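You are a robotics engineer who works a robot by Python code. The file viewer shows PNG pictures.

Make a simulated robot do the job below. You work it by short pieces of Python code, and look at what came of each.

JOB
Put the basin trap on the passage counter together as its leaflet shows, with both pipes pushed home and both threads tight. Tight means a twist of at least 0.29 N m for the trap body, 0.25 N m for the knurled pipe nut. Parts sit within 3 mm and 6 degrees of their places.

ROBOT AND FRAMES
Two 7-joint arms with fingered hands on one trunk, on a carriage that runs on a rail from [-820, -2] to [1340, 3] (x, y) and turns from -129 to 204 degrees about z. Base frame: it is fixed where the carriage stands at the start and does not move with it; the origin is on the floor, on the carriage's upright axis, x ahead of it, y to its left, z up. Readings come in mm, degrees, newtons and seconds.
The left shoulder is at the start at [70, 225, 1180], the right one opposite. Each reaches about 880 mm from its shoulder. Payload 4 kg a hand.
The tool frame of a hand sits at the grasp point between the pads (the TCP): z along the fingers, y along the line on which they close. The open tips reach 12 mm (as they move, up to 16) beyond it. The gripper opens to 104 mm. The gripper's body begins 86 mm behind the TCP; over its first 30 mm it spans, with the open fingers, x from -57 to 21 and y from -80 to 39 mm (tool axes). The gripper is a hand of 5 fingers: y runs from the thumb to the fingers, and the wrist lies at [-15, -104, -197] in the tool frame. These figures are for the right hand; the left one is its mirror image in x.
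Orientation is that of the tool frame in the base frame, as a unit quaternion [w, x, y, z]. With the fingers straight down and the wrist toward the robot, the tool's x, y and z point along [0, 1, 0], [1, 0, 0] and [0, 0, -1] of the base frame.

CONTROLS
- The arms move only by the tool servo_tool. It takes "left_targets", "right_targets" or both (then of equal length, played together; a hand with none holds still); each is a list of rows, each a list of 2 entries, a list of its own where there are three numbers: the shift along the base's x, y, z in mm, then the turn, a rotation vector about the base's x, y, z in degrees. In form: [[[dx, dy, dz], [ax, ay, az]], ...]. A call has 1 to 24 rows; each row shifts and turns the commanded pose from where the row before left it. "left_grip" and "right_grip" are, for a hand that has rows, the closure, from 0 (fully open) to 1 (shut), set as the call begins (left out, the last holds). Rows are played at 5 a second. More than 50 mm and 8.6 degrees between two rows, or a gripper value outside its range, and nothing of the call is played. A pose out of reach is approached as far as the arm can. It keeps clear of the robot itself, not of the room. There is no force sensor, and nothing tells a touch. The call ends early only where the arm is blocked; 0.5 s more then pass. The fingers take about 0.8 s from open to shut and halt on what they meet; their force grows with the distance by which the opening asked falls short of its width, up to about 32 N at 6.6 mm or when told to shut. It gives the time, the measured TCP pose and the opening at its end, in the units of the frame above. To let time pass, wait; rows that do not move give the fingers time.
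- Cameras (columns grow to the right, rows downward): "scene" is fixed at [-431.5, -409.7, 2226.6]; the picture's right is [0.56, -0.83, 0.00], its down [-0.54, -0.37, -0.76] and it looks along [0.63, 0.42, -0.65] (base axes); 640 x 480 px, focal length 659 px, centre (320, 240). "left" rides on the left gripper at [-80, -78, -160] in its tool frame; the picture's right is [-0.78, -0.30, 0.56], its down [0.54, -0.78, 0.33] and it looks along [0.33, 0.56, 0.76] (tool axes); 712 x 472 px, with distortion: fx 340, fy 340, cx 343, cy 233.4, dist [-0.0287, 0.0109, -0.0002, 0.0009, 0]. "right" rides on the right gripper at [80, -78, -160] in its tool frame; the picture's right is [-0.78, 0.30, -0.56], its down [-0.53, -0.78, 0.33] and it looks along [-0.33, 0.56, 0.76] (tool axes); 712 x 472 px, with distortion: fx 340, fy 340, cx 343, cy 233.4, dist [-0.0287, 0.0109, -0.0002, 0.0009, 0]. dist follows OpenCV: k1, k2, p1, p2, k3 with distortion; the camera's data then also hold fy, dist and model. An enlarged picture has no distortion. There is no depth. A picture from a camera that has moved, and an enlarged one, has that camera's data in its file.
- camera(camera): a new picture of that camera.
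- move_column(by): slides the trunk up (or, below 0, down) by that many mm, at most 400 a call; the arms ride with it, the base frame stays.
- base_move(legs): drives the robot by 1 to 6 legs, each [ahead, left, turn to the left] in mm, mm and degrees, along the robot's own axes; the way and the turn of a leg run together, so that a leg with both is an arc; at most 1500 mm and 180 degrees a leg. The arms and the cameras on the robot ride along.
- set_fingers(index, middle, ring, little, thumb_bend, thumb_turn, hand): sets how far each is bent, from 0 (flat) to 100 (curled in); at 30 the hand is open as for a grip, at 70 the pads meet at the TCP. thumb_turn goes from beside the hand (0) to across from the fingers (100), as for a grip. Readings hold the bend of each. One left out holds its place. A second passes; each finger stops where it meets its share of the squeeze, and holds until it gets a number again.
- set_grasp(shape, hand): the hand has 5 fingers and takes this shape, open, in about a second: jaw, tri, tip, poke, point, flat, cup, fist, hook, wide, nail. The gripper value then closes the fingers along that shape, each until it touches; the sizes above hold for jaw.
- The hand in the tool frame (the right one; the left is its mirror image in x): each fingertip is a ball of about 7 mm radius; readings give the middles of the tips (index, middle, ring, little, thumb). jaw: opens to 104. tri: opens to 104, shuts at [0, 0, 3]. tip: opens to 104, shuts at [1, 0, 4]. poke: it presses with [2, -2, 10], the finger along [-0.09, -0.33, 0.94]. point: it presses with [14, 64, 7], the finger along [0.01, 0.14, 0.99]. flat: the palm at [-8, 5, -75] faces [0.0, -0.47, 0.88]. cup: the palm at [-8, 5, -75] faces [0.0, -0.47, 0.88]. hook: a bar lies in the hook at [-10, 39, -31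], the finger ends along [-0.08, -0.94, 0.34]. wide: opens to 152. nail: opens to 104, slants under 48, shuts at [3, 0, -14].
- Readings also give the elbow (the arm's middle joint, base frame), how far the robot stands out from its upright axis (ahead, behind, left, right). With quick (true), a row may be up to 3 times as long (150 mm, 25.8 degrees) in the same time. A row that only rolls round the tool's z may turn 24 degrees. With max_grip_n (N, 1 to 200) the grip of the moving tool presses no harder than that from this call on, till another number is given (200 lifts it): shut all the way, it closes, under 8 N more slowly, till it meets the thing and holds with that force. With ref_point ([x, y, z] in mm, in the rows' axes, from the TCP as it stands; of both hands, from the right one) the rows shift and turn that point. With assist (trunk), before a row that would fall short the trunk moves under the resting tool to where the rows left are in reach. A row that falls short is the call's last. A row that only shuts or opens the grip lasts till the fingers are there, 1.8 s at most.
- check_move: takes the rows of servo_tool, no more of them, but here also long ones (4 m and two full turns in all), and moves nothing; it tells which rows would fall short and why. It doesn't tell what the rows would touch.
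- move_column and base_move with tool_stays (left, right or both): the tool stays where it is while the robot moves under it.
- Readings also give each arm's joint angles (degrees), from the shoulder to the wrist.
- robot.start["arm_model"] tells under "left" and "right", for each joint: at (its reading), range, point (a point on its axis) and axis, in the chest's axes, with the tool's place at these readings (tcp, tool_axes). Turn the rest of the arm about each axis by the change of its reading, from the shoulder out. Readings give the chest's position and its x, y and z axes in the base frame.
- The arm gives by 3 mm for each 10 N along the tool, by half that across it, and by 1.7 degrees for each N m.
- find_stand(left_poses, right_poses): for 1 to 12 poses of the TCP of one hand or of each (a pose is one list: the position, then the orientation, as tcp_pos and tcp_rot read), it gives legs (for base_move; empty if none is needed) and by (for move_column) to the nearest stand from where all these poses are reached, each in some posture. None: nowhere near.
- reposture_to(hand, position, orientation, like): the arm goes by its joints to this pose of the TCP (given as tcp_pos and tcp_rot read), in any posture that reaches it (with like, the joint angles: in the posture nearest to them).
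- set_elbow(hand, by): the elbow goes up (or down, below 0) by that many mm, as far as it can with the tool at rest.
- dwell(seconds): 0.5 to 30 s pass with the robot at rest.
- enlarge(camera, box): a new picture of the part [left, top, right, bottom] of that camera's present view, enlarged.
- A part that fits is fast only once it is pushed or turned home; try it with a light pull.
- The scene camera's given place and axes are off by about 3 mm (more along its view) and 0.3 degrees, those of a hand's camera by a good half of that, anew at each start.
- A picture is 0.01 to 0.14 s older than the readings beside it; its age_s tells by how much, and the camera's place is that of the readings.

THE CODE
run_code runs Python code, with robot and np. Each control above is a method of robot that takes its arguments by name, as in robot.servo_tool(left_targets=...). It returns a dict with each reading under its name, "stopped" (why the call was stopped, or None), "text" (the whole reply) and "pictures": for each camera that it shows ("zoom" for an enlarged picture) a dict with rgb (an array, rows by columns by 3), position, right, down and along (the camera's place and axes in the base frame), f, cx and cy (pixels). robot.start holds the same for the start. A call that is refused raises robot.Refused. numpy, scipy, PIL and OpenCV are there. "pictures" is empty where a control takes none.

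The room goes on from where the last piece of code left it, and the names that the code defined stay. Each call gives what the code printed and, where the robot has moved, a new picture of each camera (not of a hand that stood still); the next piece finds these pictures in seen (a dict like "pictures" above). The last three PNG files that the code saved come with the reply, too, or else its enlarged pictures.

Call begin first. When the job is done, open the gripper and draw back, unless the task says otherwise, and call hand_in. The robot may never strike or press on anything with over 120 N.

Request:
begin()

```text
The code runs in /workdir/runs/start0.
t: 0.0
left_tcp_pos: [343.4, 482.1, 1084.1]
left_tcp_rot: [-0.001, 0.708, 0.707, 0.0]
left_grip_width: 103.7
left_shape: jaw
left_bend: [30.0, 30.0, 30.0, 30.0, 30.0, 97.0]
left_fingertips: [[-5.6, 58.0, 2.6], [11.7, 59.5, 4.6], [28.2, 60.5, -0.7], [42.5, 57.2, -18.7], [-0.7, -59.0, 2.8]]
left_joint angles: [-14.6, 60.9, 61.7, 125.8, 79.1, -105.2, 9.7]
left_elbow: [40.8, 528.8, 1031.4]
right_tcp_pos: [624.6, 4.7, 1085.2]
right_tcp_rot: [0.0, 0.707, 0.707, 0.0]
right_grip_width: 103.4
right_shape: jaw
right_bend: [30.0, 30.0, 30.0, 30.0, 30.0, 97.0]
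right_fingertips: [[6.1, 57.5, 3.1], [-10.7, 59.3, 3.4], [-27.3, 59.3, 0.5], [-42.9, 56.8, -19.1], [-0.1, -58.6, 2.4]]
right_joint angles: [88.8, 14.4, -70.8, 86.3, -127.4, 94.3, -116.0]
right_elbow: [401.3, -289.1, 1179.4]
trunk travel left (down, up): [-675.0, 265.0]
robot x, y, heading: [0.7, -3.6, -0.2]
stands out: [1561.0, 1040.0, 598.0, 363.0]
chest position: [-0.4, 0.2, 1179.4]
chest axes: [[1.0, 0.0, 0.0], [0.0, 1.0, 0.0], [0.0, 0.0, 1.0]]
at 0 s; pictures: scene, right, left
```

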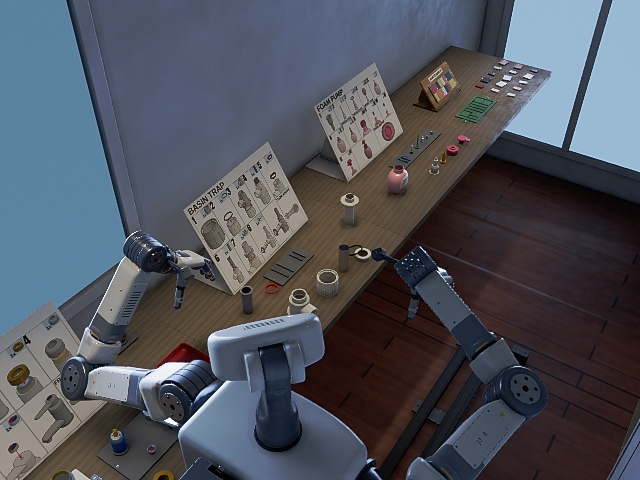

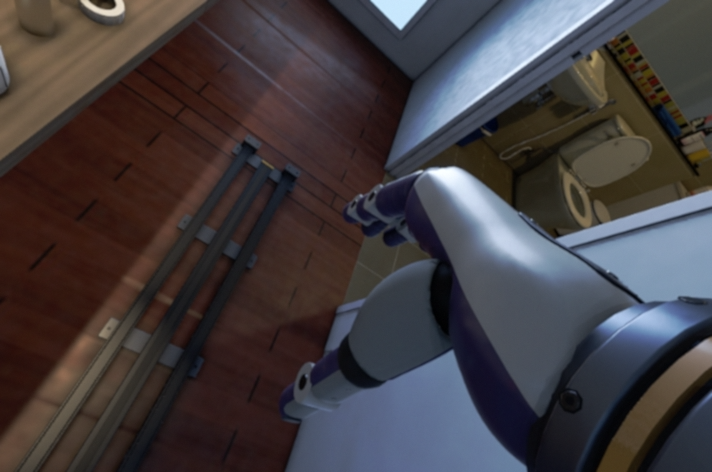

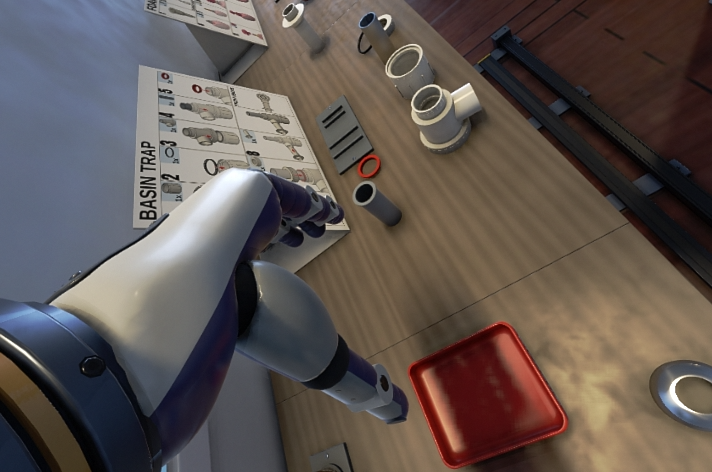

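```python
import json
print({k:v for k,v in robot.start.items() if k not in('pictures','text')})
for k,v in robot.start['pictures'].items():
    print(k,{a:b for a,b in v.items() if a!='rgb'})
r=robot.enlarge(camera='scene',box=[175,135,315,300])
from PIL import Image
Image.fromarray(r['pictures']['zoom']['rgb']).save('a.png')
r=robot.enlarge(camera='scene',box=[230,180,390,330])
Image.fromarray(r['pictures']['zoom']['rgb']).save('b.png')
r=robot.enlarge(camera='left',box=[290,0,500,240])
Image.fromarray(r['pictures']['zoom']['rgb']).save('c.png')
print({a:b for a,b in r['pictures']['zoom'].items() if a!='rgb'}, r['pictures']['zoom']['rgb'].shape)
```

```text
{'stopped': None, 't': 0.0, 'left_tcp_pos': [343.4, 482.1, 1084.1], 'left_tcp_rot': [-0.001, 0.708, 0.707, 0.0], 'left_grip_width': 103.7, 'left_shape': 'jaw', 'left_bend': [30.0, 30.0, 30.0, 30.0, 30.0, 97.0], 'left_fingertips': [[-5.6, 58.0, 2.6], [11.7, 59.5, 4.6], [28.2, 60.5, -0.7], [42.5, 57.2, -18.7], [-0.7, -59.0, 2.8]], 'left_joint angles': [-14.6, 60.9, 61.7, 125.8, 79.1, -105.2, 9.7], 'left_elbow': [40.8, 528.8, 1031.4], 'right_tcp_pos': [624.6, 4.7, 1085.2], 'right_tcp_rot': [0.0, 0.707, 0.707, 0.0], 'right_grip_width': 103.4, 'right_shape': 'jaw', 'right_bend': [30.0, 30.0, 30.0, 30.0, 30.0, 97.0], 'right_fingertips': [[6.1, 57.5, 3.1], [-10.7, 59.3, 3.4], [-27.3, 59.3, 0.5], [-42.9, 56.8, -19.1], [-0.1, -58.6, 2.4]], 'right_joint angles': [88.8, 14.4, -70.8, 86.3, -127.4, 94.3, -116.0], 'right_elbow': [401.3, -289.1, 1179.4], 'trunk travel left (down, up)': [-675.0, 265.0], 'robot x, y, heading': [0.7, -3.6, -0.2], 'stands out': [1561.0, 1040.0, 598.0, 363.0], 'chest position': [-0.4, 0.2, 1179.4], 'chest axes': [[1.0, 0.0, 0.0], [0.0, 1.0, 0.0], [0.0, 0.0, 1.0]], 'arm_model': {'left': {'at': [-14.62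, 60.86, 61.71, 125.8, 79.08, -105.23, 9.73], 'range': [[-66.0, 170.0], [-23.0, 147.0], [-147.0, 147.0], [2.0, 144.0], [-164.0, 164.0], [-115.0, 115.0], [-172.0, 172.0]], 'point': [[70.0, 155.0, 0.0], [70.0, 225.0, 0.0], [57.4, 314.1, -48.1], [41.2, 530.5, -147.7], [108.4, 533.0, -68.0], [239.3, 497.5, 102.2], [272.4, 497.5, 58.3]], 'axis': [[0.0, -1.0, 0.0], [0.9676, 0.0, -0.2524], [0.1229, -0.8734, 0.4712], [0.7476, -0.2308, -0.6228], [-0.6013, 0.1631, -0.7822], [-0.1354, -0.9856, -0.1015], [-0.6019, 0.0005, 0.7986]], 'slides': [False, False, False, False, False, False, False], 'tcp': [343.7, 482.4, -95.0], 'tool_axes': [[0.0005, 1.0, -0.0002], [1.0, -0.0005, 0.0001], [0.0001, -0.0002, -1.0]]}, 'right': {'at': [88.77, 14.39, -70.79, 86.28, -127.37, 94.25, -115.96], 'range': [[-66.0, 170.0], [-23.0, 147.0], [-147.0, 147.0], [2.0, 144.0], [-164.0, 164.0], [-115.0, 115.0], [-172.0, 172.0]], 'point': [[70.0, -155.0, 0.0], [70.0, -225.0, 0.0], [168.8, -250.4, -2.1], [404.1, -291.2, -0.6], [454.2, -205.6, 31.5], [520.4, -10.5, 101.6], [553.5, -10.5, 57.7]], 'axis': [[0.0, -1.0, 0.0], [-0.0215, 0.0, -0.9998], [0.9684, -0.2486, -0.0208], [-0.0615, -0.3187, 0.9459], [0.304, 0.8966, 0.3219], [-0.7182, 0.4377, -0.541], [0.6017, 0.0001, -0.7987]], 'slides': [False, False, False, False, False, False, False], 'tcp': [624.8, 4.6, -95.7], 'tool_axes': [[-0.0001, 1.0, 0.0], [1.0, 0.0001, -0.0002], [-0.0002, 0.0, -1.0]]}}}
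scene {'position': array([-431.5, -409.7, 2226.6]), 'right': array([ 0.5593, -0.8289,  0.    ]), 'down': array([-0.5415, -0.3654, -0.7572]), 'along': array([ 0.6276,  0.4235, -0.6532]), 'f': 659.4, 'cx': 320.0, 'cy': 240.0, 'age_s': 0.023}
right {'position': array([ 545.9,   84.5, 1245.5]), 'right': array([ 0.2954, -0.7767,  0.5563]), 'down': array([-0.7776, -0.5338, -0.3322]), 'along': array([ 0.555 , -0.3344, -0.7616]), 'f': 340.0, 'cx': 343.0, 'cy': 233.4, 'fy': 340.0, 'dist': array([-0.0287,  0.0109, -0.0002,  0.0009,  0.    ]), 'model': 'radial', 'age_s': 0.038}
left {'position': array([ 265. ,  402.5, 1245. ]), 'right': array([-0.2959, -0.7763, -0.5567]), 'down': array([-0.7767,  0.5348, -0.333 ]), 'along': array([ 0.5562,  0.3338, -0.7611]), 'f': 340.0, 'cx': 343.0, 'cy': 233.4, 'fy': 340.0, 'dist': array([-0.0287,  0.0109, -0.0002,  0.0009,  0.    ]), 'model': 'radial', 'age_s': 0.044}
{'position': array([ 265. ,  402.5, 1245. ]), 'right': array([-0.2959, -0.7763, -0.5567]), 'down': array([-0.7767,  0.5348, -0.333 ]), 'along': array([ 0.5562,  0.3338, -0.7611]), 'f': 663.3, 'cx': 253.3, 'cy': 461.6, 'age_s': 0.044} (475, 712, 3)
at 0 s; pictures: a.png, b.png, c.png
```

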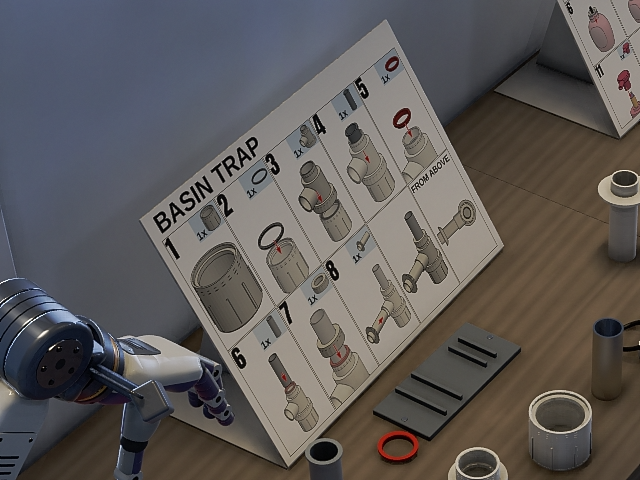

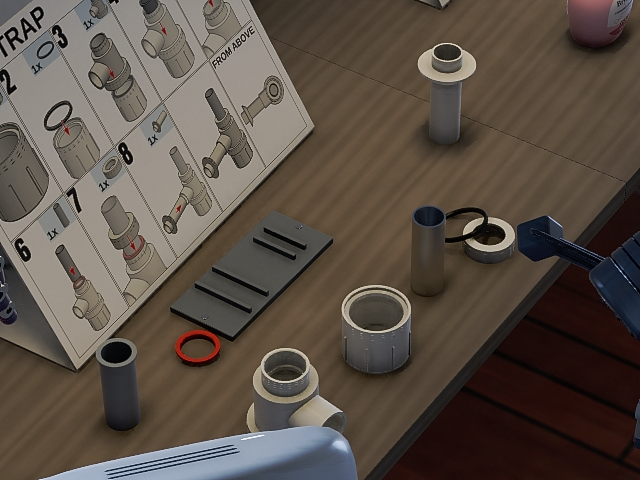

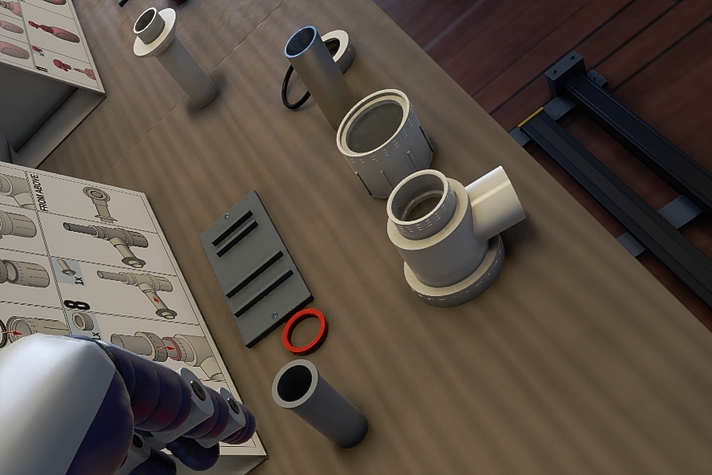

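```python
def Z(cam,box,name):
    r=robot.enlarge(camera=cam,box=box)
    p=r['pictures']['zoom']
    Image.fromarray(p['rgb']).save(name)
    return p
Z('scene',[185,170,275,255],'a.png')
Z('scene',[225,145,315,230],'b.png')
Z('scene',[215,205,310,295],'c.png')
```

```text
at 0 s; pictures: a.png, b.png, c.png
```

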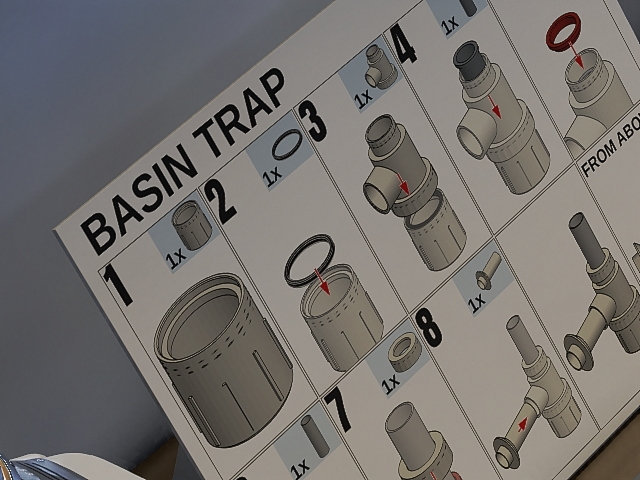

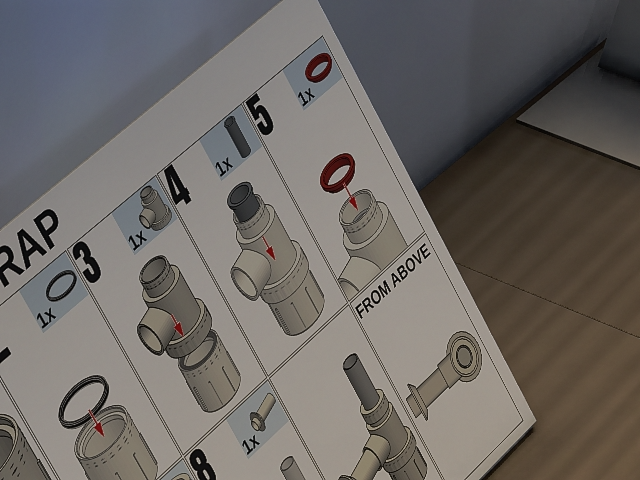

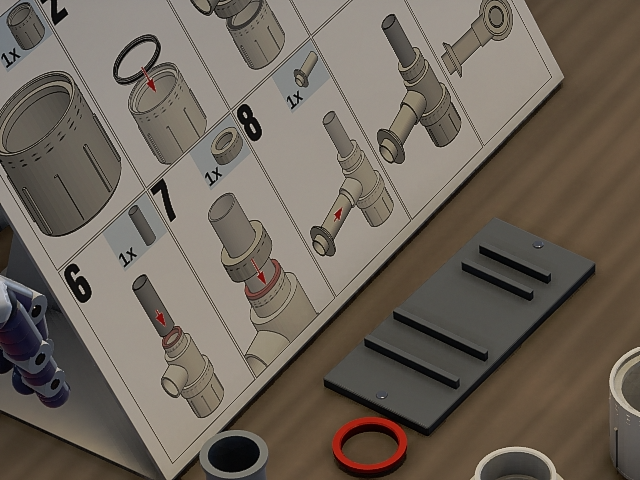

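```python
import cv2, numpy as np
from scipy.spatial.transform import Rotation as Rot
np.set_printoptions(precision=2,suppress=True,linewidth=160)
def ray(p,uv):
    u,v=uv
    if p.get('dist') is not None:
        K=np.array([[p['f'],0,p['cx']],[0,p.get('fy',p['f']),p['cy']],[0,0,1]])
        x,y=cv2.undistortPoints(np.array([[[u,v]]],float),K,np.array(p['dist'],float))[0,0]
    else:
        x,y=(u-p['cx'])/p['f'],(v-p['cy'])/p['f']
    d=np.array(p['right'])*x+np.array(p['down'])*y+np.array(p['along'])
    return np.array(p['position'],float),d/np.linalg.norm(d)
def proj(p,X):
    X=np.atleast_2d(np.array(X,float))-p['position']
    z=X@p['along']; x=X@p['right']/z; y=X@p['down']/z
    if p.get('dist') is not None:
        k1,k2,p1,p2,k3=p['dist']; r2=x*x+y*y; f=1+k1*r2+k2*r2*r2+k3*r2**3
        x,y=x*f+2*p1*x*y+p2*(r2+2*x*x), y*f+p1*(r2+2*y*y)+2*p2*x*y
    return np.stack([p['cx']+p['f']*x,p['cy']+p.get('fy',p['f'])*y],1)
def tri(*obs):
    A=np.zeros((3,3));b=np.zeros(3);rs=[]
    for p,uv in obs:
        o,d=ray(p,uv);M=np.eye(3)-np.outer(d,d);A+=M;b+=M@o;rs.append((o,M))
    X=np.linalg.solve(A,b)
    return X,[round(float(np.linalg.norm(M@(X-o))),1) for o,M in rs]
def onz(p,uv,z):
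    o,d=ray(p,uv);return o+d*(z-o[2])/d[2]
S=Z('scene',[230,180,390,330],'b.png'); L=Z('left',[290,0,500,240],'c.png')
for n,a,b in [('cup',(376,308),(373,122)),('body',(285,363),(418,196)),('dip',(117,351),(295,382)),('chrome',(428,215),(301,41)),('outlet',(447,51),(146,20)),('red',(198,346),(305,330)),('screw1',(205,318),(275,316)),('screw2',(301,226),(226,215))]:
    print(n,tri((S,a),(L,b)))
```

```text
cup (array([747.29, 358.96, 873.09]), [1.5, 1.5])
body (array([618.5 , 369.63, 902.48]), [1.0, 1.0])
dip (array([548.78, 501.98, 902.1 ]), [1.8, 1.8])
chrome (array([847.94, 367.28, 909.26]), [1.0, 1.0])
outlet (array([1052.31,  474.81,  929.15]), [0.4, 0.4])
red (array([654.24, 497.02, 824.05]), [1.9, 1.9])
screw1 (array([688.5 , 514.84, 824.4 ]), [2.6, 2.6])
screw2 (array([845.86, 514.39, 825.81]), [2.7, 2.7])
at 0 s; pictures: b.png, c.png
```

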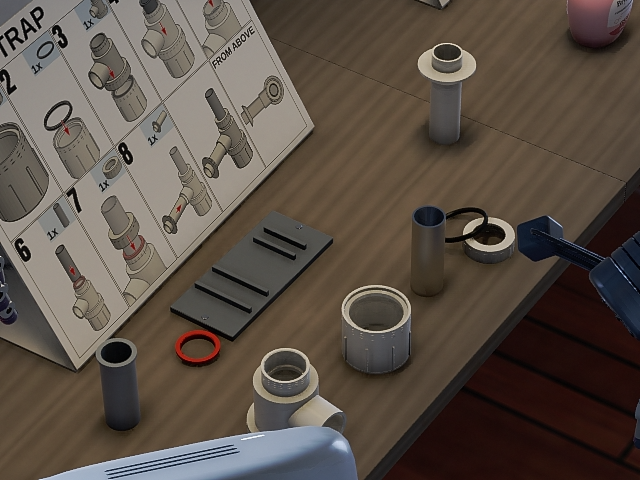

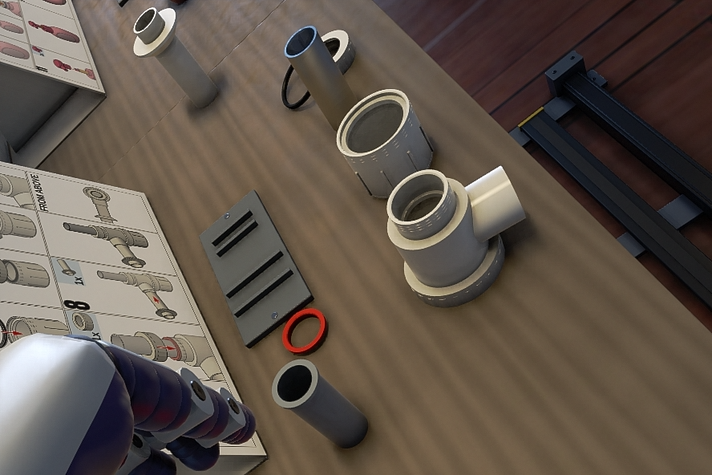

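```python
sc=robot.start['pictures']['scene']; rc=robot.start['pictures']['right']; lc=robot.start['pictures']['left']
for uv in [(330,322),(450,185),(550,72)]: print('edge',onz(sc,uv,820))
for uv in [(505,92),(625,222),(700,290)]: print('edge L',onz(lc,uv,820))
for uv in [(234,294),(308,219),(347,181),(305,166),(450,46)]: print('leaf',onz(sc,uv,820))
print('leaf top',tri((sc,(183,210)),(lc,(133,228))),tri((sc,(268,142)),(lc,(140,65))))
for uv in [(385,170),(300,420),(412,80),(335,300)]: print('wall R',onz(rc,uv,0))
for uv in [(604,470),(638,400)]: print('wall S',onz(sc,uv,0))
print('oring',onz(S,(464,225),822),'nut',onz(S,(489,234),835))
print('tray',onz(lc,(505,322),835),onz(lc,(568,430),835))
Z('scene',[0,0,640,480],'a.png');
print(robot.find_stand(left_poses=[[620,370,900,0,0,1,0]],right_poses=[[900,370,900,0,0,1,0]]))
```

```text
edge [638.92 278.18 820.  ]
edge [1435.17  282.97  820.  ]
edge [2504.19  285.45  820.  ]
edge L [618.79 276.53 820.  ]
edge L [381.58 285.08 820.  ]
edge L [297.77 280.94 820.  ]
leaf [572.13 576.96 820.  ]
leaf [987.58 596.97 820.  ]
leaf [1247.8   604.81  820.  ]
leaf [1241.01  786.83  820.  ]
leaf [2500.41  791.54  820.  ]
leaf top (array([ 556.6 ,  717.54, 1086.77]), [1.0, 1.0]) (array([ 971.71,  738.54, 1084.06]), [0.3, 0.3])
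wall R [2000.4  -568.59    0.  ]
wall R [ 652.14 -565.57    0.  ]
wall R [2970.03 -542.86    0.  ]
wall R [1132.44 -539.48   -0.  ]
wall S [1218.13 -557.66    0.  ]
wall S [1606.22 -582.38    0.  ]
oring [938.83 379.76 822.  ] nut [928.58 344.98 835.  ]
tray [342.37 439.97 835.  ] [234.66 441.6  835.  ]
{'stopped': None, 'text': 'legs: [[297.9, 0.6, 0.0], [0.0, 0.0, 60.0]]\nby: 0.0', 'legs': [[297.9, 0.6, 0.0], [0.0, 0.0, 60.0]], 'by': 0.0, 'pictures': {}}
at 0 s; pictures: scene, a.png
```

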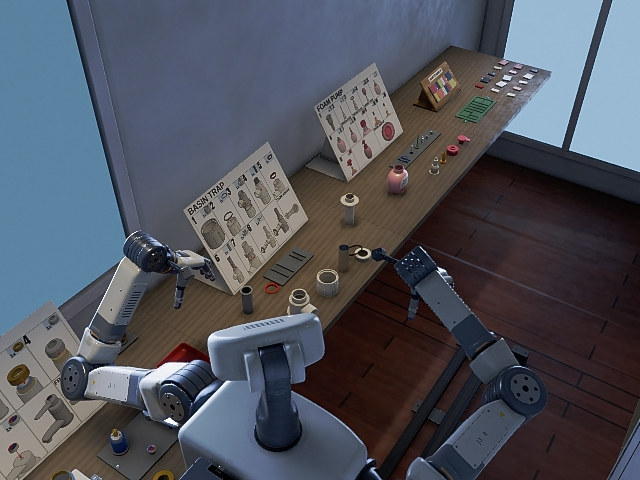

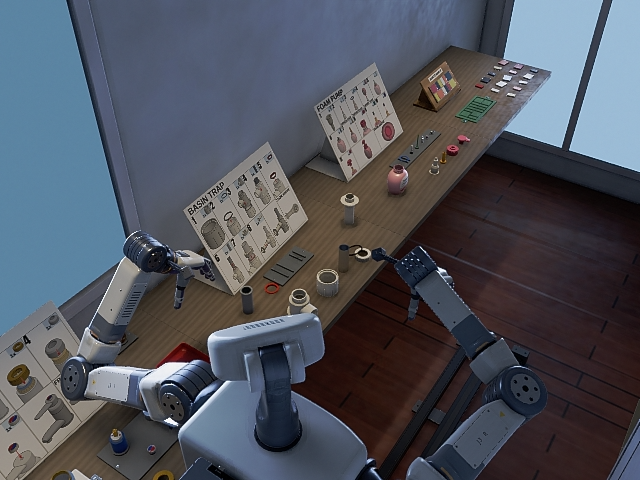

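```python
ST={}
def upd(r):
    ST.update({k:v for k,v in r.items() if k not in('pictures','text')})
    if r.get('stopped'): print('STOPPED:',r['stopped'])
    return r
r=upd(robot.move_column(by=200)); print(r['text'])
r=upd(robot.base_move(legs=[[400,0,0]])); print(r['text'])
P1=robot.camera(camera='left')['pictures']['left']; Image.fromarray(P1['rgb']).save('a.png')
r=upd(robot.base_move(legs=[[380,0,0],[0,0,90]])); print(r['text'])
```

```text
t: 3.0
left_tcp_pos: [344.2, 482.4, 1285.2]
left_tcp_rot: [-0.001, 0.708, 0.707, 0.0]
left_grip_width: 103.7
left_shape: jaw
left_bend: [30.0, 30.0, 30.0, 30.0, 30.0, 97.0]
left_fingertips: [[-5.6, 58.0, 2.6], [11.7, 59.5, 4.6], [28.2, 60.5, -0.7], [42.5, 57.2, -18.7], [-0.7, -59.0, 2.8]]
left_joint angles: [-14.5, 60.9, 61.6, 125.8, 79.1, -105.3, 9.8]
left_elbow: [43.7, 529.5, 1232.7]
right_tcp_pos: [626.1, 4.4, 1283.6]
right_tcp_rot: [0.0, 0.707, 0.707, 0.0]
right_grip_width: 103.4
right_shape: jaw
right_bend: [30.0, 30.0, 30.0, 30.0, 30.0, 97.0]
right_fingertips: [[6.1, 57.5, 3.1], [-10.7, 59.3, 3.4], [-27.3, 59.3, 0.5], [-42.9, 56.8, -19.1], [-0.1, -58.6, 2.4]]
right_joint angles: [88.7, 14.3, -70.7, 86.2, -127.5, 94.3, -116.0]
right_elbow: [402.1, -291.6, 1379.6]
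trunk travel left (down, up): [-875.0, 65.0]
robot x, y, heading: [0.7, -3.6, -0.2]
stands out: [1561.0, 1040.0, 598.0, 363.0]
chest position: [0.8, -0.2, 1378.0]
chest axes: [[1.0, 0.0, -0.0003], [0.0, 1.0, -0.0002], [0.0003, 0.0002, 1.0]]
t: 6.0
left_tcp_pos: [750.8, 482.2, 1284.9]
left_tcp_rot: [-0.001, 0.708, 0.706, -0.001]
left_grip_width: 103.7
left_shape: jaw
left_bend: [30.0, 30.0, 30.0, 30.0, 30.0, 97.0]
left_fingertips: [[-5.6, 58.0, 2.6], [11.7, 59.5, 4.6], [28.2, 60.5, -0.7], [42.5, 57.2, -18.7], [-0.7, -59.0, 2.8]]
left_joint angles: [-14.4, 60.9, 61.6, 125.8, 79.1, -105.3, 9.8]
left_elbow: [446.9, 527.9, 1232.0]
right_tcp_pos: [1030.5, 4.8, 1283.4]
right_tcp_rot: [-0.001, 0.708, 0.707, -0.001]
right_grip_width: 103.4
right_shape: jaw
right_bend: [30.0, 30.0, 30.0, 30.0, 30.0, 97.0]
right_fingertips: [[6.1, 57.5, 3.1], [-10.7, 59.3, 3.4], [-27.3, 59.3, 0.5], [-42.9, 56.8, -19.1], [-0.1, -58.6, 2.4]]
right_joint angles: [88.8, 14.3, -70.6, 86.2, -127.4, 94.4, -116.1]
right_elbow: [809.0, -290.3, 1377.9]
trunk travel left (down, up): [-874.0, 66.0]
robot x, y, heading: [403.8, 0.6, -0.4]
stands out: [1157.0, 1444.0, 598.0, 363.0]
chest position: [406.2, 1.4, 1379.8]
chest axes: [[1.0, -0.0016, -0.0012], [0.0016, 1.0, 0.0001], [0.0012, -0.0001, 1.0]]
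t: 12.2
left_tcp_pos: [300.6, 342.4, 1283.7]
left_tcp_rot: [0.0, -0.004, 1.0, 0.001]
left_grip_width: 103.7
left_shape: jaw
left_bend: [30.0, 30.0, 30.0, 30.0, 30.0, 97.0]
left_fingertips: [[-5.6, 58.0, 2.6], [11.7, 59.5, 4.6], [28.2, 60.5, -0.7], [42.5, 57.2, -18.7], [-0.7, -59.0, 2.8]]
left_joint angles: [-14.4, 60.9, 61.7, 125.8, 79.1, -105.3, 9.8]
left_elbow: [253.0, 40.9, 1234.2]
right_tcp_pos: [776.4, 625.8, 1284.2]
right_tcp_rot: [0.001, -0.003, 1.0, 0.0]
right_grip_width: 103.4
right_shape: jaw
right_bend: [30.0, 30.0, 30.0, 30.0, 30.0, 97.0]
right_fingertips: [[6.1, 57.5, 3.1], [-10.7, 59.3, 3.4], [-27.3, 59.3, 0.5], [-42.9, 56.8, -19.1], [-0.1, -58.6, 2.4]]
right_joint angles: [88.8, 14.3, -70.7, 86.2, -127.4, 94.4, -116.1]
right_elbow: [1073.9, 406.5, 1381.2]
trunk travel left (down, up): [-875.0, 65.0]
robot x, y, heading: [783.1, 3.2, 90.4]
stands out: [701.0, 228.0, 1825.0, 776.0]
chest position: [784.6, 1.3, 1380.2]
chest axes: [[-0.0067, 1.0, 0.0001], [-1.0, -0.0067, -0.0002], [-0.0002, -0.0001, 1.0]]
at 12 s; pictures: scene, right, left, a.png
```

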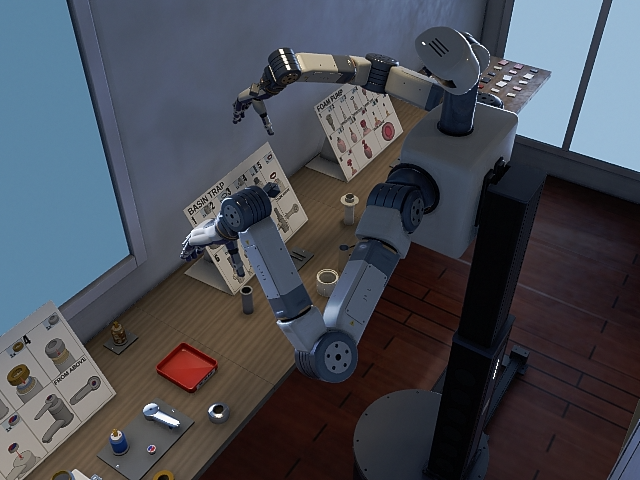

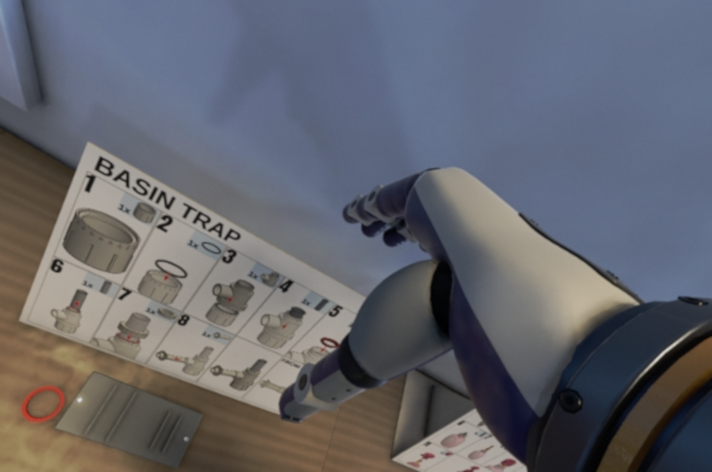

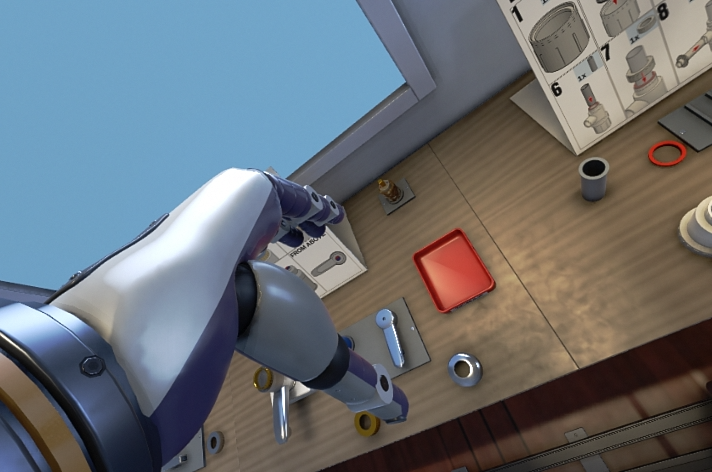

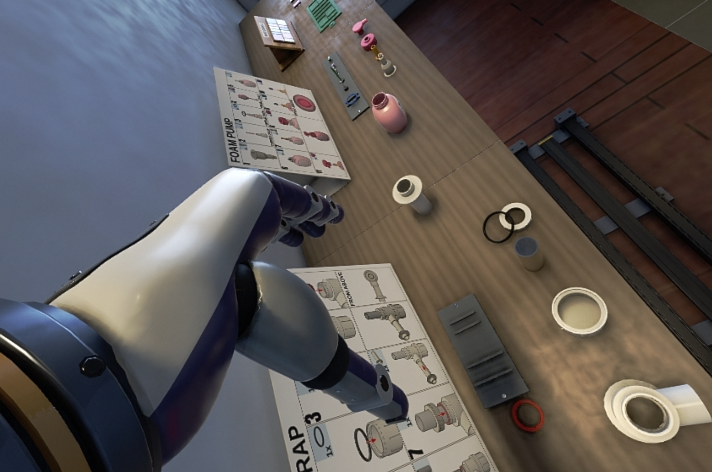

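```python
from scipy.optimize import least_squares
AM=robot.start['arm_model']
def q2R(q): return Rot.from_quat([q[1],q[2],q[3],q[0]]).as_matrix()
def R2q(R):
    x,y,z,w=Rot.from_matrix(R).as_quat(); return [float(w),float(x),float(y),float(z)]
def RV(v): return Rot.from_rotvec(np.radians(np.array(v,float))).as_matrix()
def rv(R): return np.degrees(Rot.from_matrix(R).as_rotvec())
def Rz(a): return RV([0,0,a])
def Rx(a): return RV([a,0,0])
def Ry(a): return RV([0,a,0])
def pose(h): return np.array(ST[h+'_tcp_pos'],float),q2R(ST[h+'_tcp_rot'])
def chest(): return np.array(ST['chest position'],float),np.array(ST['chest axes'],float).T
def _rod(a,t):
    K=np.array([[0,-a[2],a[1]],[a[2],0,-a[0]],[-a[1],a[0],0]]); return np.eye(3)+np.sin(t)*K+(1-np.cos(t))*K@K
for h in ('left','right'):
    m=AM[h]; m['P']=np.array(m['point']); m['A']=np.array(m['axis']); m['A']/=np.linalg.norm(m['A'],axis=1)[:,None]; m['q0']=np.array(m['at']); m['lim']=np.array(m['range'])
def fk(h,q,ch=None):
    m=AM[h]; cp,cR=ch if ch is not None else chest()
    R=cR.copy(); t=cp.copy(); pts=[]; ax=[]
    for i in range(7):
        pts.append(R@m['P'][i]+t); ax.append(R@m['A'][i])
        Ri=_rod(m['A'][i],np.radians(q[i]-m['q0'][i])); ti=m['P'][i]-Ri@m['P'][i]
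        t=R@ti+t; R=R@Ri
    return R@np.array(m['tcp'])+t, R@np.array(m['tool_axes']).T, np.array(pts), np.array(ax)
def ik(h,p,R,q0,ch=None,it=60,mar=3):
    m=AM[h]; q=np.array(q0,float); lo=m['lim'][:,0]+mar; hi=m['lim'][:,1]-mar
    for k in range(it):
        P,Q,pts,ax=fk(h,q,ch)
        e=np.r_[(p-P)/300,Rot.from_matrix(R@Q.T).as_rotvec()]
        if np.linalg.norm(e)<1e-3: break
        J=np.vstack([np.cross(ax,P-pts).T/300,ax.T])
        W=np.ones(7)
        for _ in range(2):
            Jw=J*W; dq=W*(Jw.T@np.linalg.solve(Jw@Jw.T+1e-3*np.eye(6),e))
            bad=((q<=lo+1e-6)&(dq<0))|((q>=hi-1e-6)&(dq>0))
            if not bad.any(): break
            W[bad]=0
        s=min(1,0.35/max(1e-9,np.abs(dq).max()))
        q=np.clip(q+np.degrees(dq*s),lo,hi)
    return q,np.linalg.norm(e)
def iks(h,p,R,n=30,ch=None,seed=0):
    rng=np.random.default_rng(seed); m=AM[h]; out=[]
    for i in range(n):
        q,e=ik(h,np.array(p,float),R,rng.uniform(m['lim'][:,0]*.8,m['lim'][:,1]*.8),ch)
        if e<2e-3: out.append((float(np.minimum(q-m['lim'][:,0],m['lim'][:,1]-q).min()),q,fk(h,q,ch)[2][3]))
    return sorted(out,key=lambda a:-a[0])
for h in ('left','right'):
    P,Q,pts,ax=fk(h,ST[h+'_joint angles']); print(P,pose(h)[0],rv(Q@pose(h)[1].T),pts[3],ST[h+'_elbow'])
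D0=np.array([[-1,0,0],[0,1,0],[0,0,-1.]]).T
def rows_to(p0,R0,p1,R1,mm=40,deg=8,n=None):
    d=np.array(p1,float)-p0; w=rv(R1@R0.T)
    if n is None: n=max(1,int(np.ceil(np.linalg.norm(d)/mm)),int(np.ceil(np.linalg.norm(w)/deg)))
    return [[(d/n).tolist(),(w/n).tolist()] for _ in range(n)]
def play(h,rows,grip=None,**kw):
    r=None
    for i in range(0,len(rows),24):
        a={h+'_targets':rows[i:i+24]}
        if grip is not None: a[h+'_grip']=grip
        r=upd(robot.servo_tool(**a,**kw))
        if r.get('stopped'): break
    return r
def goto(h,p,R=None,mm=40,deg=8,grip=None,show=True,**kw):
    p0,R0=pose(h); R=R0 if R is None else R
    r=play(h,rows_to(p0,R0,p,R,mm,deg),grip,**kw)
    P,Q=pose(h)
    if show: print(h,'at',P,'err',P-np.array(p),rv(Q@R.T),'w',ST[h+'_grip_width'],'q',ST[h+'_joint angles'])
    return r
def chk(h,p,R=None):
    p0,R0=pose(h); R=R0 if R is None else R
    r=robot.check_move(**{h+'_targets':rows_to(p0,R0,p,R,n=8)}); print(r['text'])
def cam(c,name=None):
    p=robot.camera(camera=c)['pictures'][c]
    if name: Image.fromarray(p['rgb']).save(name)
    return p
for h,p in (('left',[640,370,1000]),('right',[900,370,1000])):
    for s in iks(h,p,D0)[:8]: print(h,round(s[0]),s[1],s[2])
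chk('left',[600,330,1050],D0); chk('right',[950,330,1050],D0)
```

```text
[ 299.99  341.96 1286.2 ] [ 300.6  342.4 1283.7] [ 0.04 -0.03 -0.07] [ 253.75   39.58 1232.49] [253.0, 40.9, 1234.2]
[ 775.77  626.02 1285.23] [ 776.4  625.8 1284.2] [-0.02 -0.    0.08] [1072.58  407.45 1379.9 ] [1073.9, 406.5, 1381.2]
left 6 [-20.58 -15.33  -8.64 137.72 -15.48 -80.56  -6.06] [ 652.67  -26.07 1067.05]
left 6 [-20.79 -16.66  -8.07 137.73 -15.69 -80.18  -7.43] [ 660.    -26.32 1069.42]
left 6 [ 38.68  50.53 -81.22 137.74   8.48 -87.52  83.73] [ 308.36  215.15 1201.37]
left 6 [  73.86   46.21 -119.05  137.75   14.17  -82.57  108.16] [ 324.31  303.69 1301.86]
left 3 [-21.23 -19.91  -6.68 137.74 -16.16 -79.24 -10.82] [ 677.84  -26.35 1075.79]
left 3 [-21.24 -19.97  -6.66 137.72 -16.17 -79.21 -10.87] [ 678.13  -26.35 1075.91]
left 3 [-21.23 -20.    -6.65 137.73 -16.19 -79.25 -10.91] [ 678.32  -26.28 1075.95]
left 3 [-21.24 -20.    -6.65 137.75 -16.17 -79.22 -10.9 ] [ 678.32  -26.36 1075.98]
right 7 [  73.61   40.16 -118.36  136.57   16.31  -86.62  111.47] [1213.29  331.66 1294.65]
right 7 [-21.04 -14.51 -14.65 136.59 -20.58 -80.28  -0.45] [ 919.76  -27.38 1067.23]
right 7 [  56.35   44.7  -100.22  136.6    12.05  -90.11   97.68] [1232.91  285.06 1235.75]
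right 7 [-21.38 -15.79 -14.11 136.59 -20.8  -79.79  -1.77] [ 912.66  -28.5  1069.71]
right 3 [-22.32 -19.64 -12.5  136.63 -21.38 -78.34  -5.75] [ 891.51  -30.89 1077.89]
right 3 [-22.4  -19.88 -12.42 136.59 -21.42 -78.19  -5.98] [ 890.23  -31.14 1078.48]
right 3 [-22.43 -20.   -12.37 136.59 -21.44 -78.15  -6.1 ] [ 889.59  -31.18 1078.75]
right 3 [  84.65   34.15 -130.16  136.57 -161.     83.21  -57.78] [1185.45  361.48 1340.41]
left hand would fall short: row 3, 4, 5, 6, 7, 8 (row 3: joint 4 at its end (1 is at the shoulder); short by 20.0 mm and 0.0 degrees; the last pose is in reach with the trunk moved by -350.0 mm; with assist the robot looks for a place from which the rows are in reach)
left fingertips at the last pose, as now bent (base frame): [[606.0, 388.0, 1048.0], [589.0, 389.0, 1047.0], [572.0, 390.0, 1051.0], [557.0, 387.0, 1070.0], [599.0, 271.0, 1049.0]]
right hand would fall short: row 7, 8 (row 7: joint 4 at its end (1 is at the shoulder); short by 32.0 mm and 0.0 degrees; the last pose is in reach with the trunk moved by -350.0 mm; with assist the robot looks for a place from which the rows are in reach)
right fingertips at the last pose, as now bent (base frame): [[944.0, 389.0, 1047.0], [961.0, 390.0, 1046.0], [978.0, 390.0, 1050.0], [993.0, 388.0, 1069.0], [950.0, 272.0, 1048.0]]
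at 12 s; pictures: scene
```

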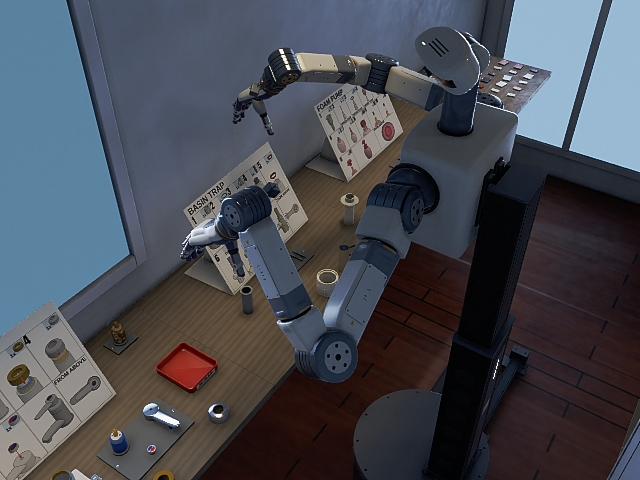

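```python
upd(robot.move_column(by=60))
goto('left',[300,400,1020],D0)
goto('left',[600,400,1020],D0)
goto('right',[1000,520,1200],D0)
for s in iks('right',[1000,420,1040],D0,60)[:30:2]: print(round(s[0]),s[1],s[2])
```

```text
left at [ 300.9  401.  1022.2] err [0.9 1.  2.2] [0.   0.   0.23] w 103.7 q [-22.3, 37.0, 26.4, 108.6, 48.2, -62.0, -9.5]
left at [ 600.9  399.  1019.4] err [ 0.9 -1.  -0.6] [-0.11  0.    0.  ] w 103.7 q [-14.4, 11.6, -12.3, 129.6, -2.3, -77.2, 16.8]
right at [1002.2  520.2 1199.7] err [ 2.2  0.2 -0.3] [ 0.23  0.11 -0.11] w 103.8 q [67.9, 59.6, -72.6, 124.2, -133.6, 77.8, -114.6]
14 [  76.63   59.34 -120.37  130.05   13.85  -64.62   99.51] [1292.77  255.87 1385.94]
14 [ 53.24  62.84 -93.46 130.05  14.24 -67.64  86.35] [1302.73  213.03 1334.83]
14 [ 19.3   57.86 -54.35 130.05  13.48 -72.05  67.47] [1288.96  150.45 1259.47]
14 [ -1.9   41.52 -26.42 130.05  10.66 -76.77  44.8 ] [1228.83   84.04 1178.39]
14 [-11.02  -8.51   5.97 130.06  -1.42 -81.45  -9.82] [ 962.24   28.34 1105.13]
14 [  65.17   61.85 -107.06  130.07   14.14  -66.18   92.62] [1299.96  233.59 1359.53]
13 [-10.87  -9.89   6.75 130.08  -1.77 -81.41 -11.29] [ 954.38   29.33 1106.22]
9 [-10.28 -14.19   9.2  130.08  -2.9  -81.21 -15.92] [ 930.19   33.41 1110.66]
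6 [  93.7    50.81 -141.41  130.05   12.51  -61.51  114.4 ] [1264.45  300.   1438.15]
5 [ -9.57 -17.81  11.37 130.07  -3.85 -81.   -19.85] [ 910.23   38.16 1115.62]
5 [ -9.49 -18.17  11.6  130.06  -3.93 -80.96 -20.25] [ 908.21   38.68 1116.19]
3 [ -9.11 -19.87  12.66 130.07  -4.37 -80.83 -22.09] [ 898.96   41.19 1119.  ]
at 20 s; pictures: scene, right, left
```

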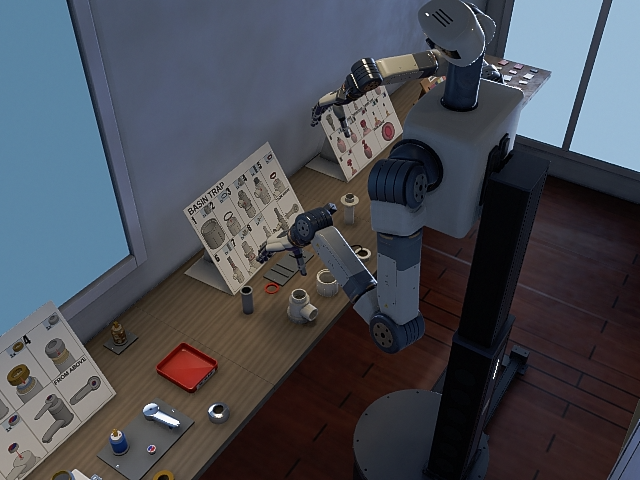

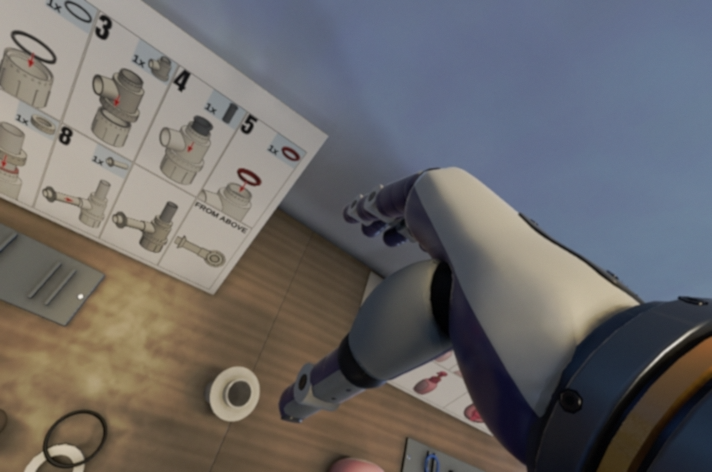

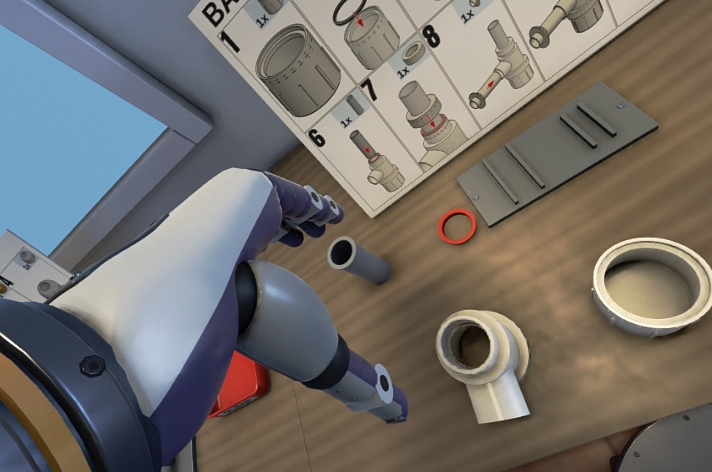

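```python
V={}
V['body1']=Z('left',[415,295,555,435],'a.png')
V['cup1']=Z('left',[580,220,712,350],'b.png')
V['red1']=Z('left',[315,185,495,305],'c.png')
goto('right',[1200,450,1200],D0)
s=iks('right',[1200,450,1200],D0,30); 
q,e=ik('right',np.array([1200,450,1200.]),D0,[10,45,-30,120,20,-60,40]); print(q,e)
r=upd(robot.reposture_to(hand='right',position=[1200,450,1200],orientation=R2q(D0),like=q.tolist())); print(r['text'])
```

```text
right at [1199.3  450.5 1199.7] err [-0.7  0.5 -0.3] [-0.23 -0.23 -0.11] w 103.8 q [60.8, 96.5, -70.9, 124.6, -116.1, 49.3, -140.4]
[-20.77  70.09  24.8  124.53  59.9  -69.21  26.76] 0.0007079388388785192
t: 26.8
left_tcp_pos: [600.9, 398.5, 1020.3]
left_tcp_rot: [-0.001, 0.002, 1.0, 0.0]
left_grip_width: 103.7
left_shape: jaw
left_bend: [30.0, 30.0, 30.0, 30.0, 30.0, 97.0]
left_fingertips: [[-5.6, 58.0, 2.6], [11.7, 59.5, 4.6], [28.2, 60.5, -0.7], [42.5, 57.2, -18.7], [-0.7, -59.0, 2.8]]
left_joint angles: [-14.2, 12.0, -12.4, 129.9, -2.0, -77.5, 17.0]
left_elbow: [494.0, 7.5, 1109.7]
right_tcp_pos: [1200.6, 449.7, 1200.4]
right_tcp_rot: [-0.001, 0.0, 1.0, 0.0]
right_grip_width: 103.8
right_shape: jaw
right_bend: [30.0, 30.0, 30.0, 30.0, 30.0, 97.0]
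right_fingertips: [[6.1, 57.5, 3.1], [-10.7, 59.3, 3.4], [-27.5, 59.9, 0.2], [-42.9, 56.8, -19.1], [-0.1, -58.6, 2.4]]
right_joint angles: [-20.0, 69.7, 24.6, 124.3, 60.1, -69.7, 26.2]
right_elbow: [1331.2, 55.4, 1330.4]
trunk travel left (down, up): [-935.0, 5.0]
robot x, y, heading: [783.1, 3.2, 90.4]
stands out: [522.0, 228.0, 1825.0, 776.0]
chest position: [785.3, 3.0, 1438.4]
chest axes: [[-0.0062, 1.0, 0.0001], [-1.0, -0.0062, 0.0], [0.0, -0.0001, 1.0]]
at 27 s; pictures: scene, right, a.png, b.png, c.png
```

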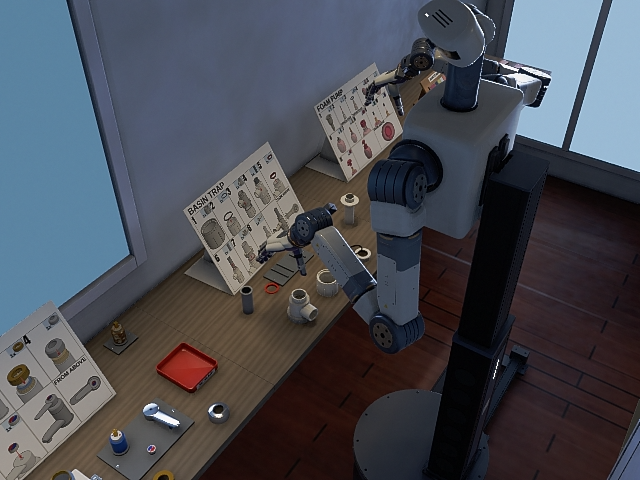

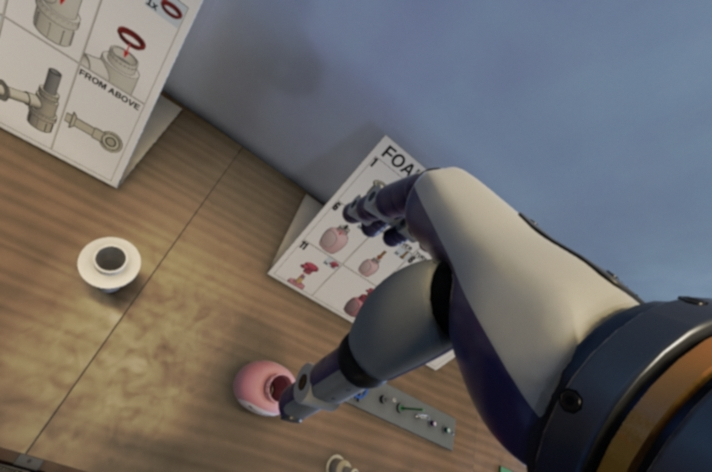

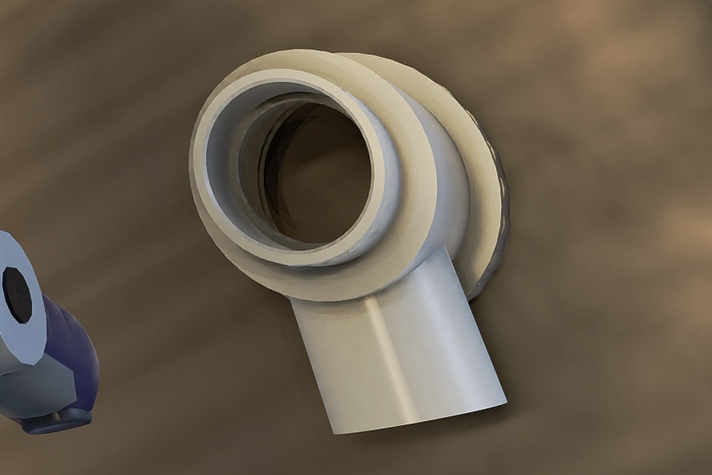

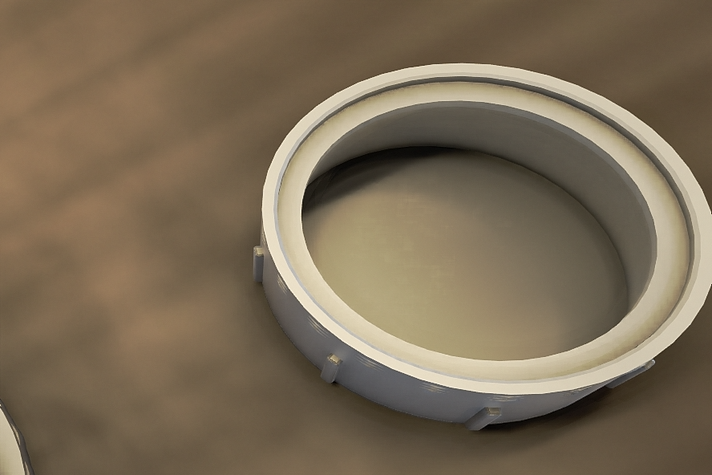

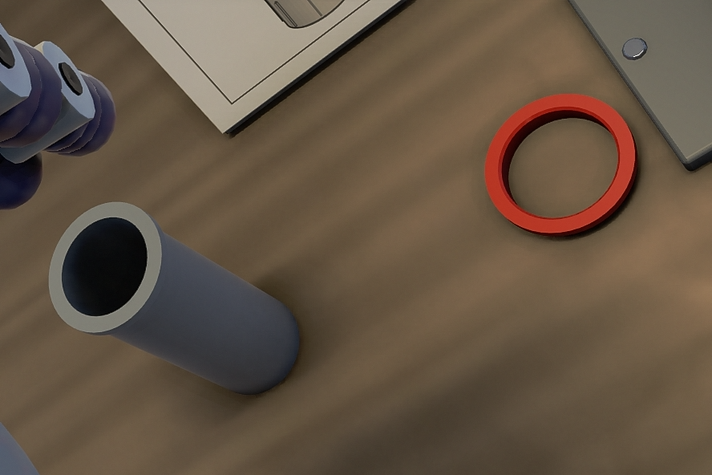

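```python
goto('left',[700,440,1060],D0)
p=cam('left','a.png')
goto('right',[1030,380,1040],D0)
```

```text
left at [ 699.2  440.9 1059.6] err [-0.8  0.9 -0.4] [0.   0.23 0.  ] w 103.7 q [6.1, 12.3, -34.5, 123.9, -7.9, -91.6, 35.0]
right at [1028.5  379.5 1039.6] err [-1.5 -0.5 -0.4] [0. 0. 0.] w 103.8 q [-14.1, 47.4, -18.9, 135.5, 11.2, -71.6, 45.9]
at 30 s; pictures: scene, right, left, a.png
```

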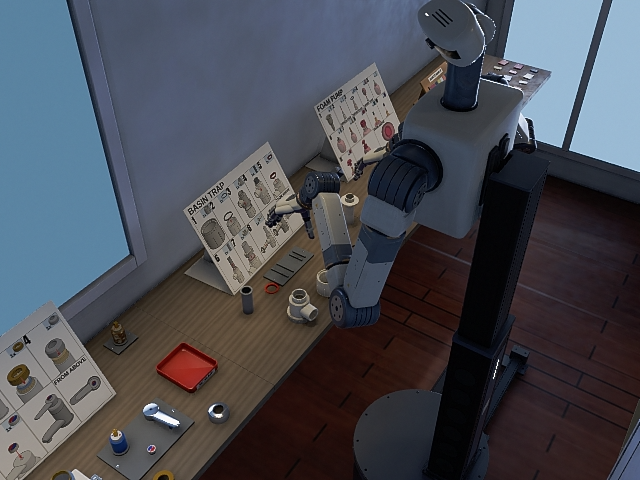

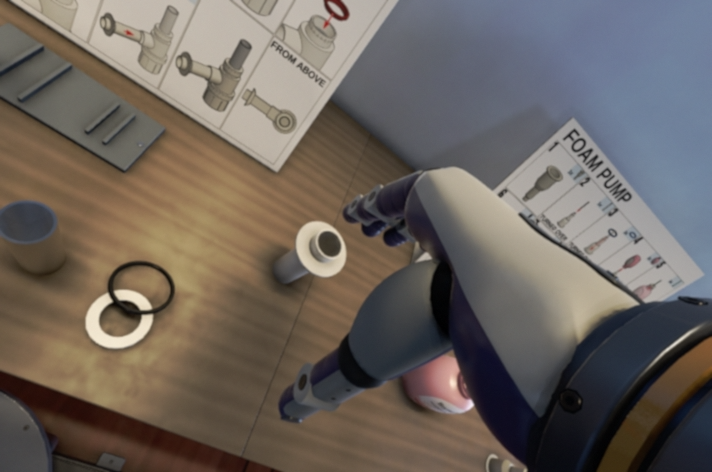

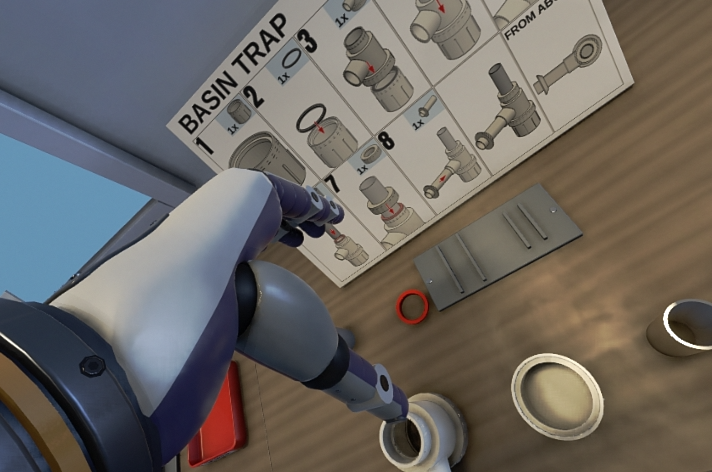

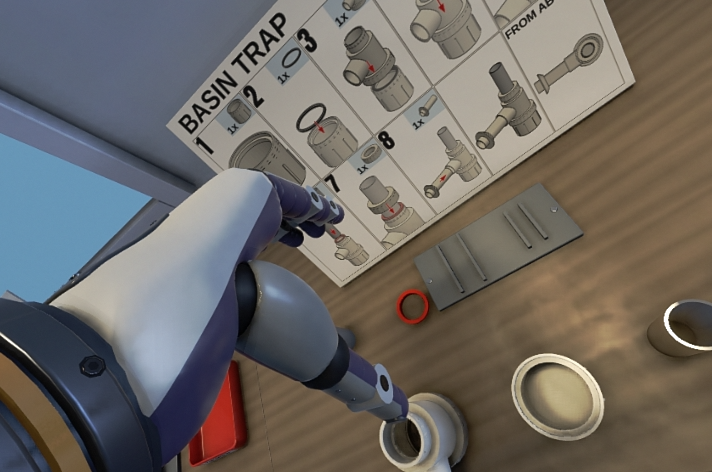

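```python
V['or1']=Z('right',[60,245,200,365],'a.png')
V['lf1']=Z('left',[345,90,495,255],'b.png')
V['lf2']=Z('left',[460,20,630,165],'c.png')
V['cup2']=Z('left',[490,340,630,450],'d.png')
V['red2']=Z('left',[375,270,455,340],'e.png')
V['chr1']=Z('right',[0,185,100,290],'f.png')
V['out1']=Z('right',[255,205,365,300],'g.png')
for n in 'abc': Image.open(n+'.png').save(n+'.png')
```

```text
at 30 s; pictures: a.png, b.png, c.png
```

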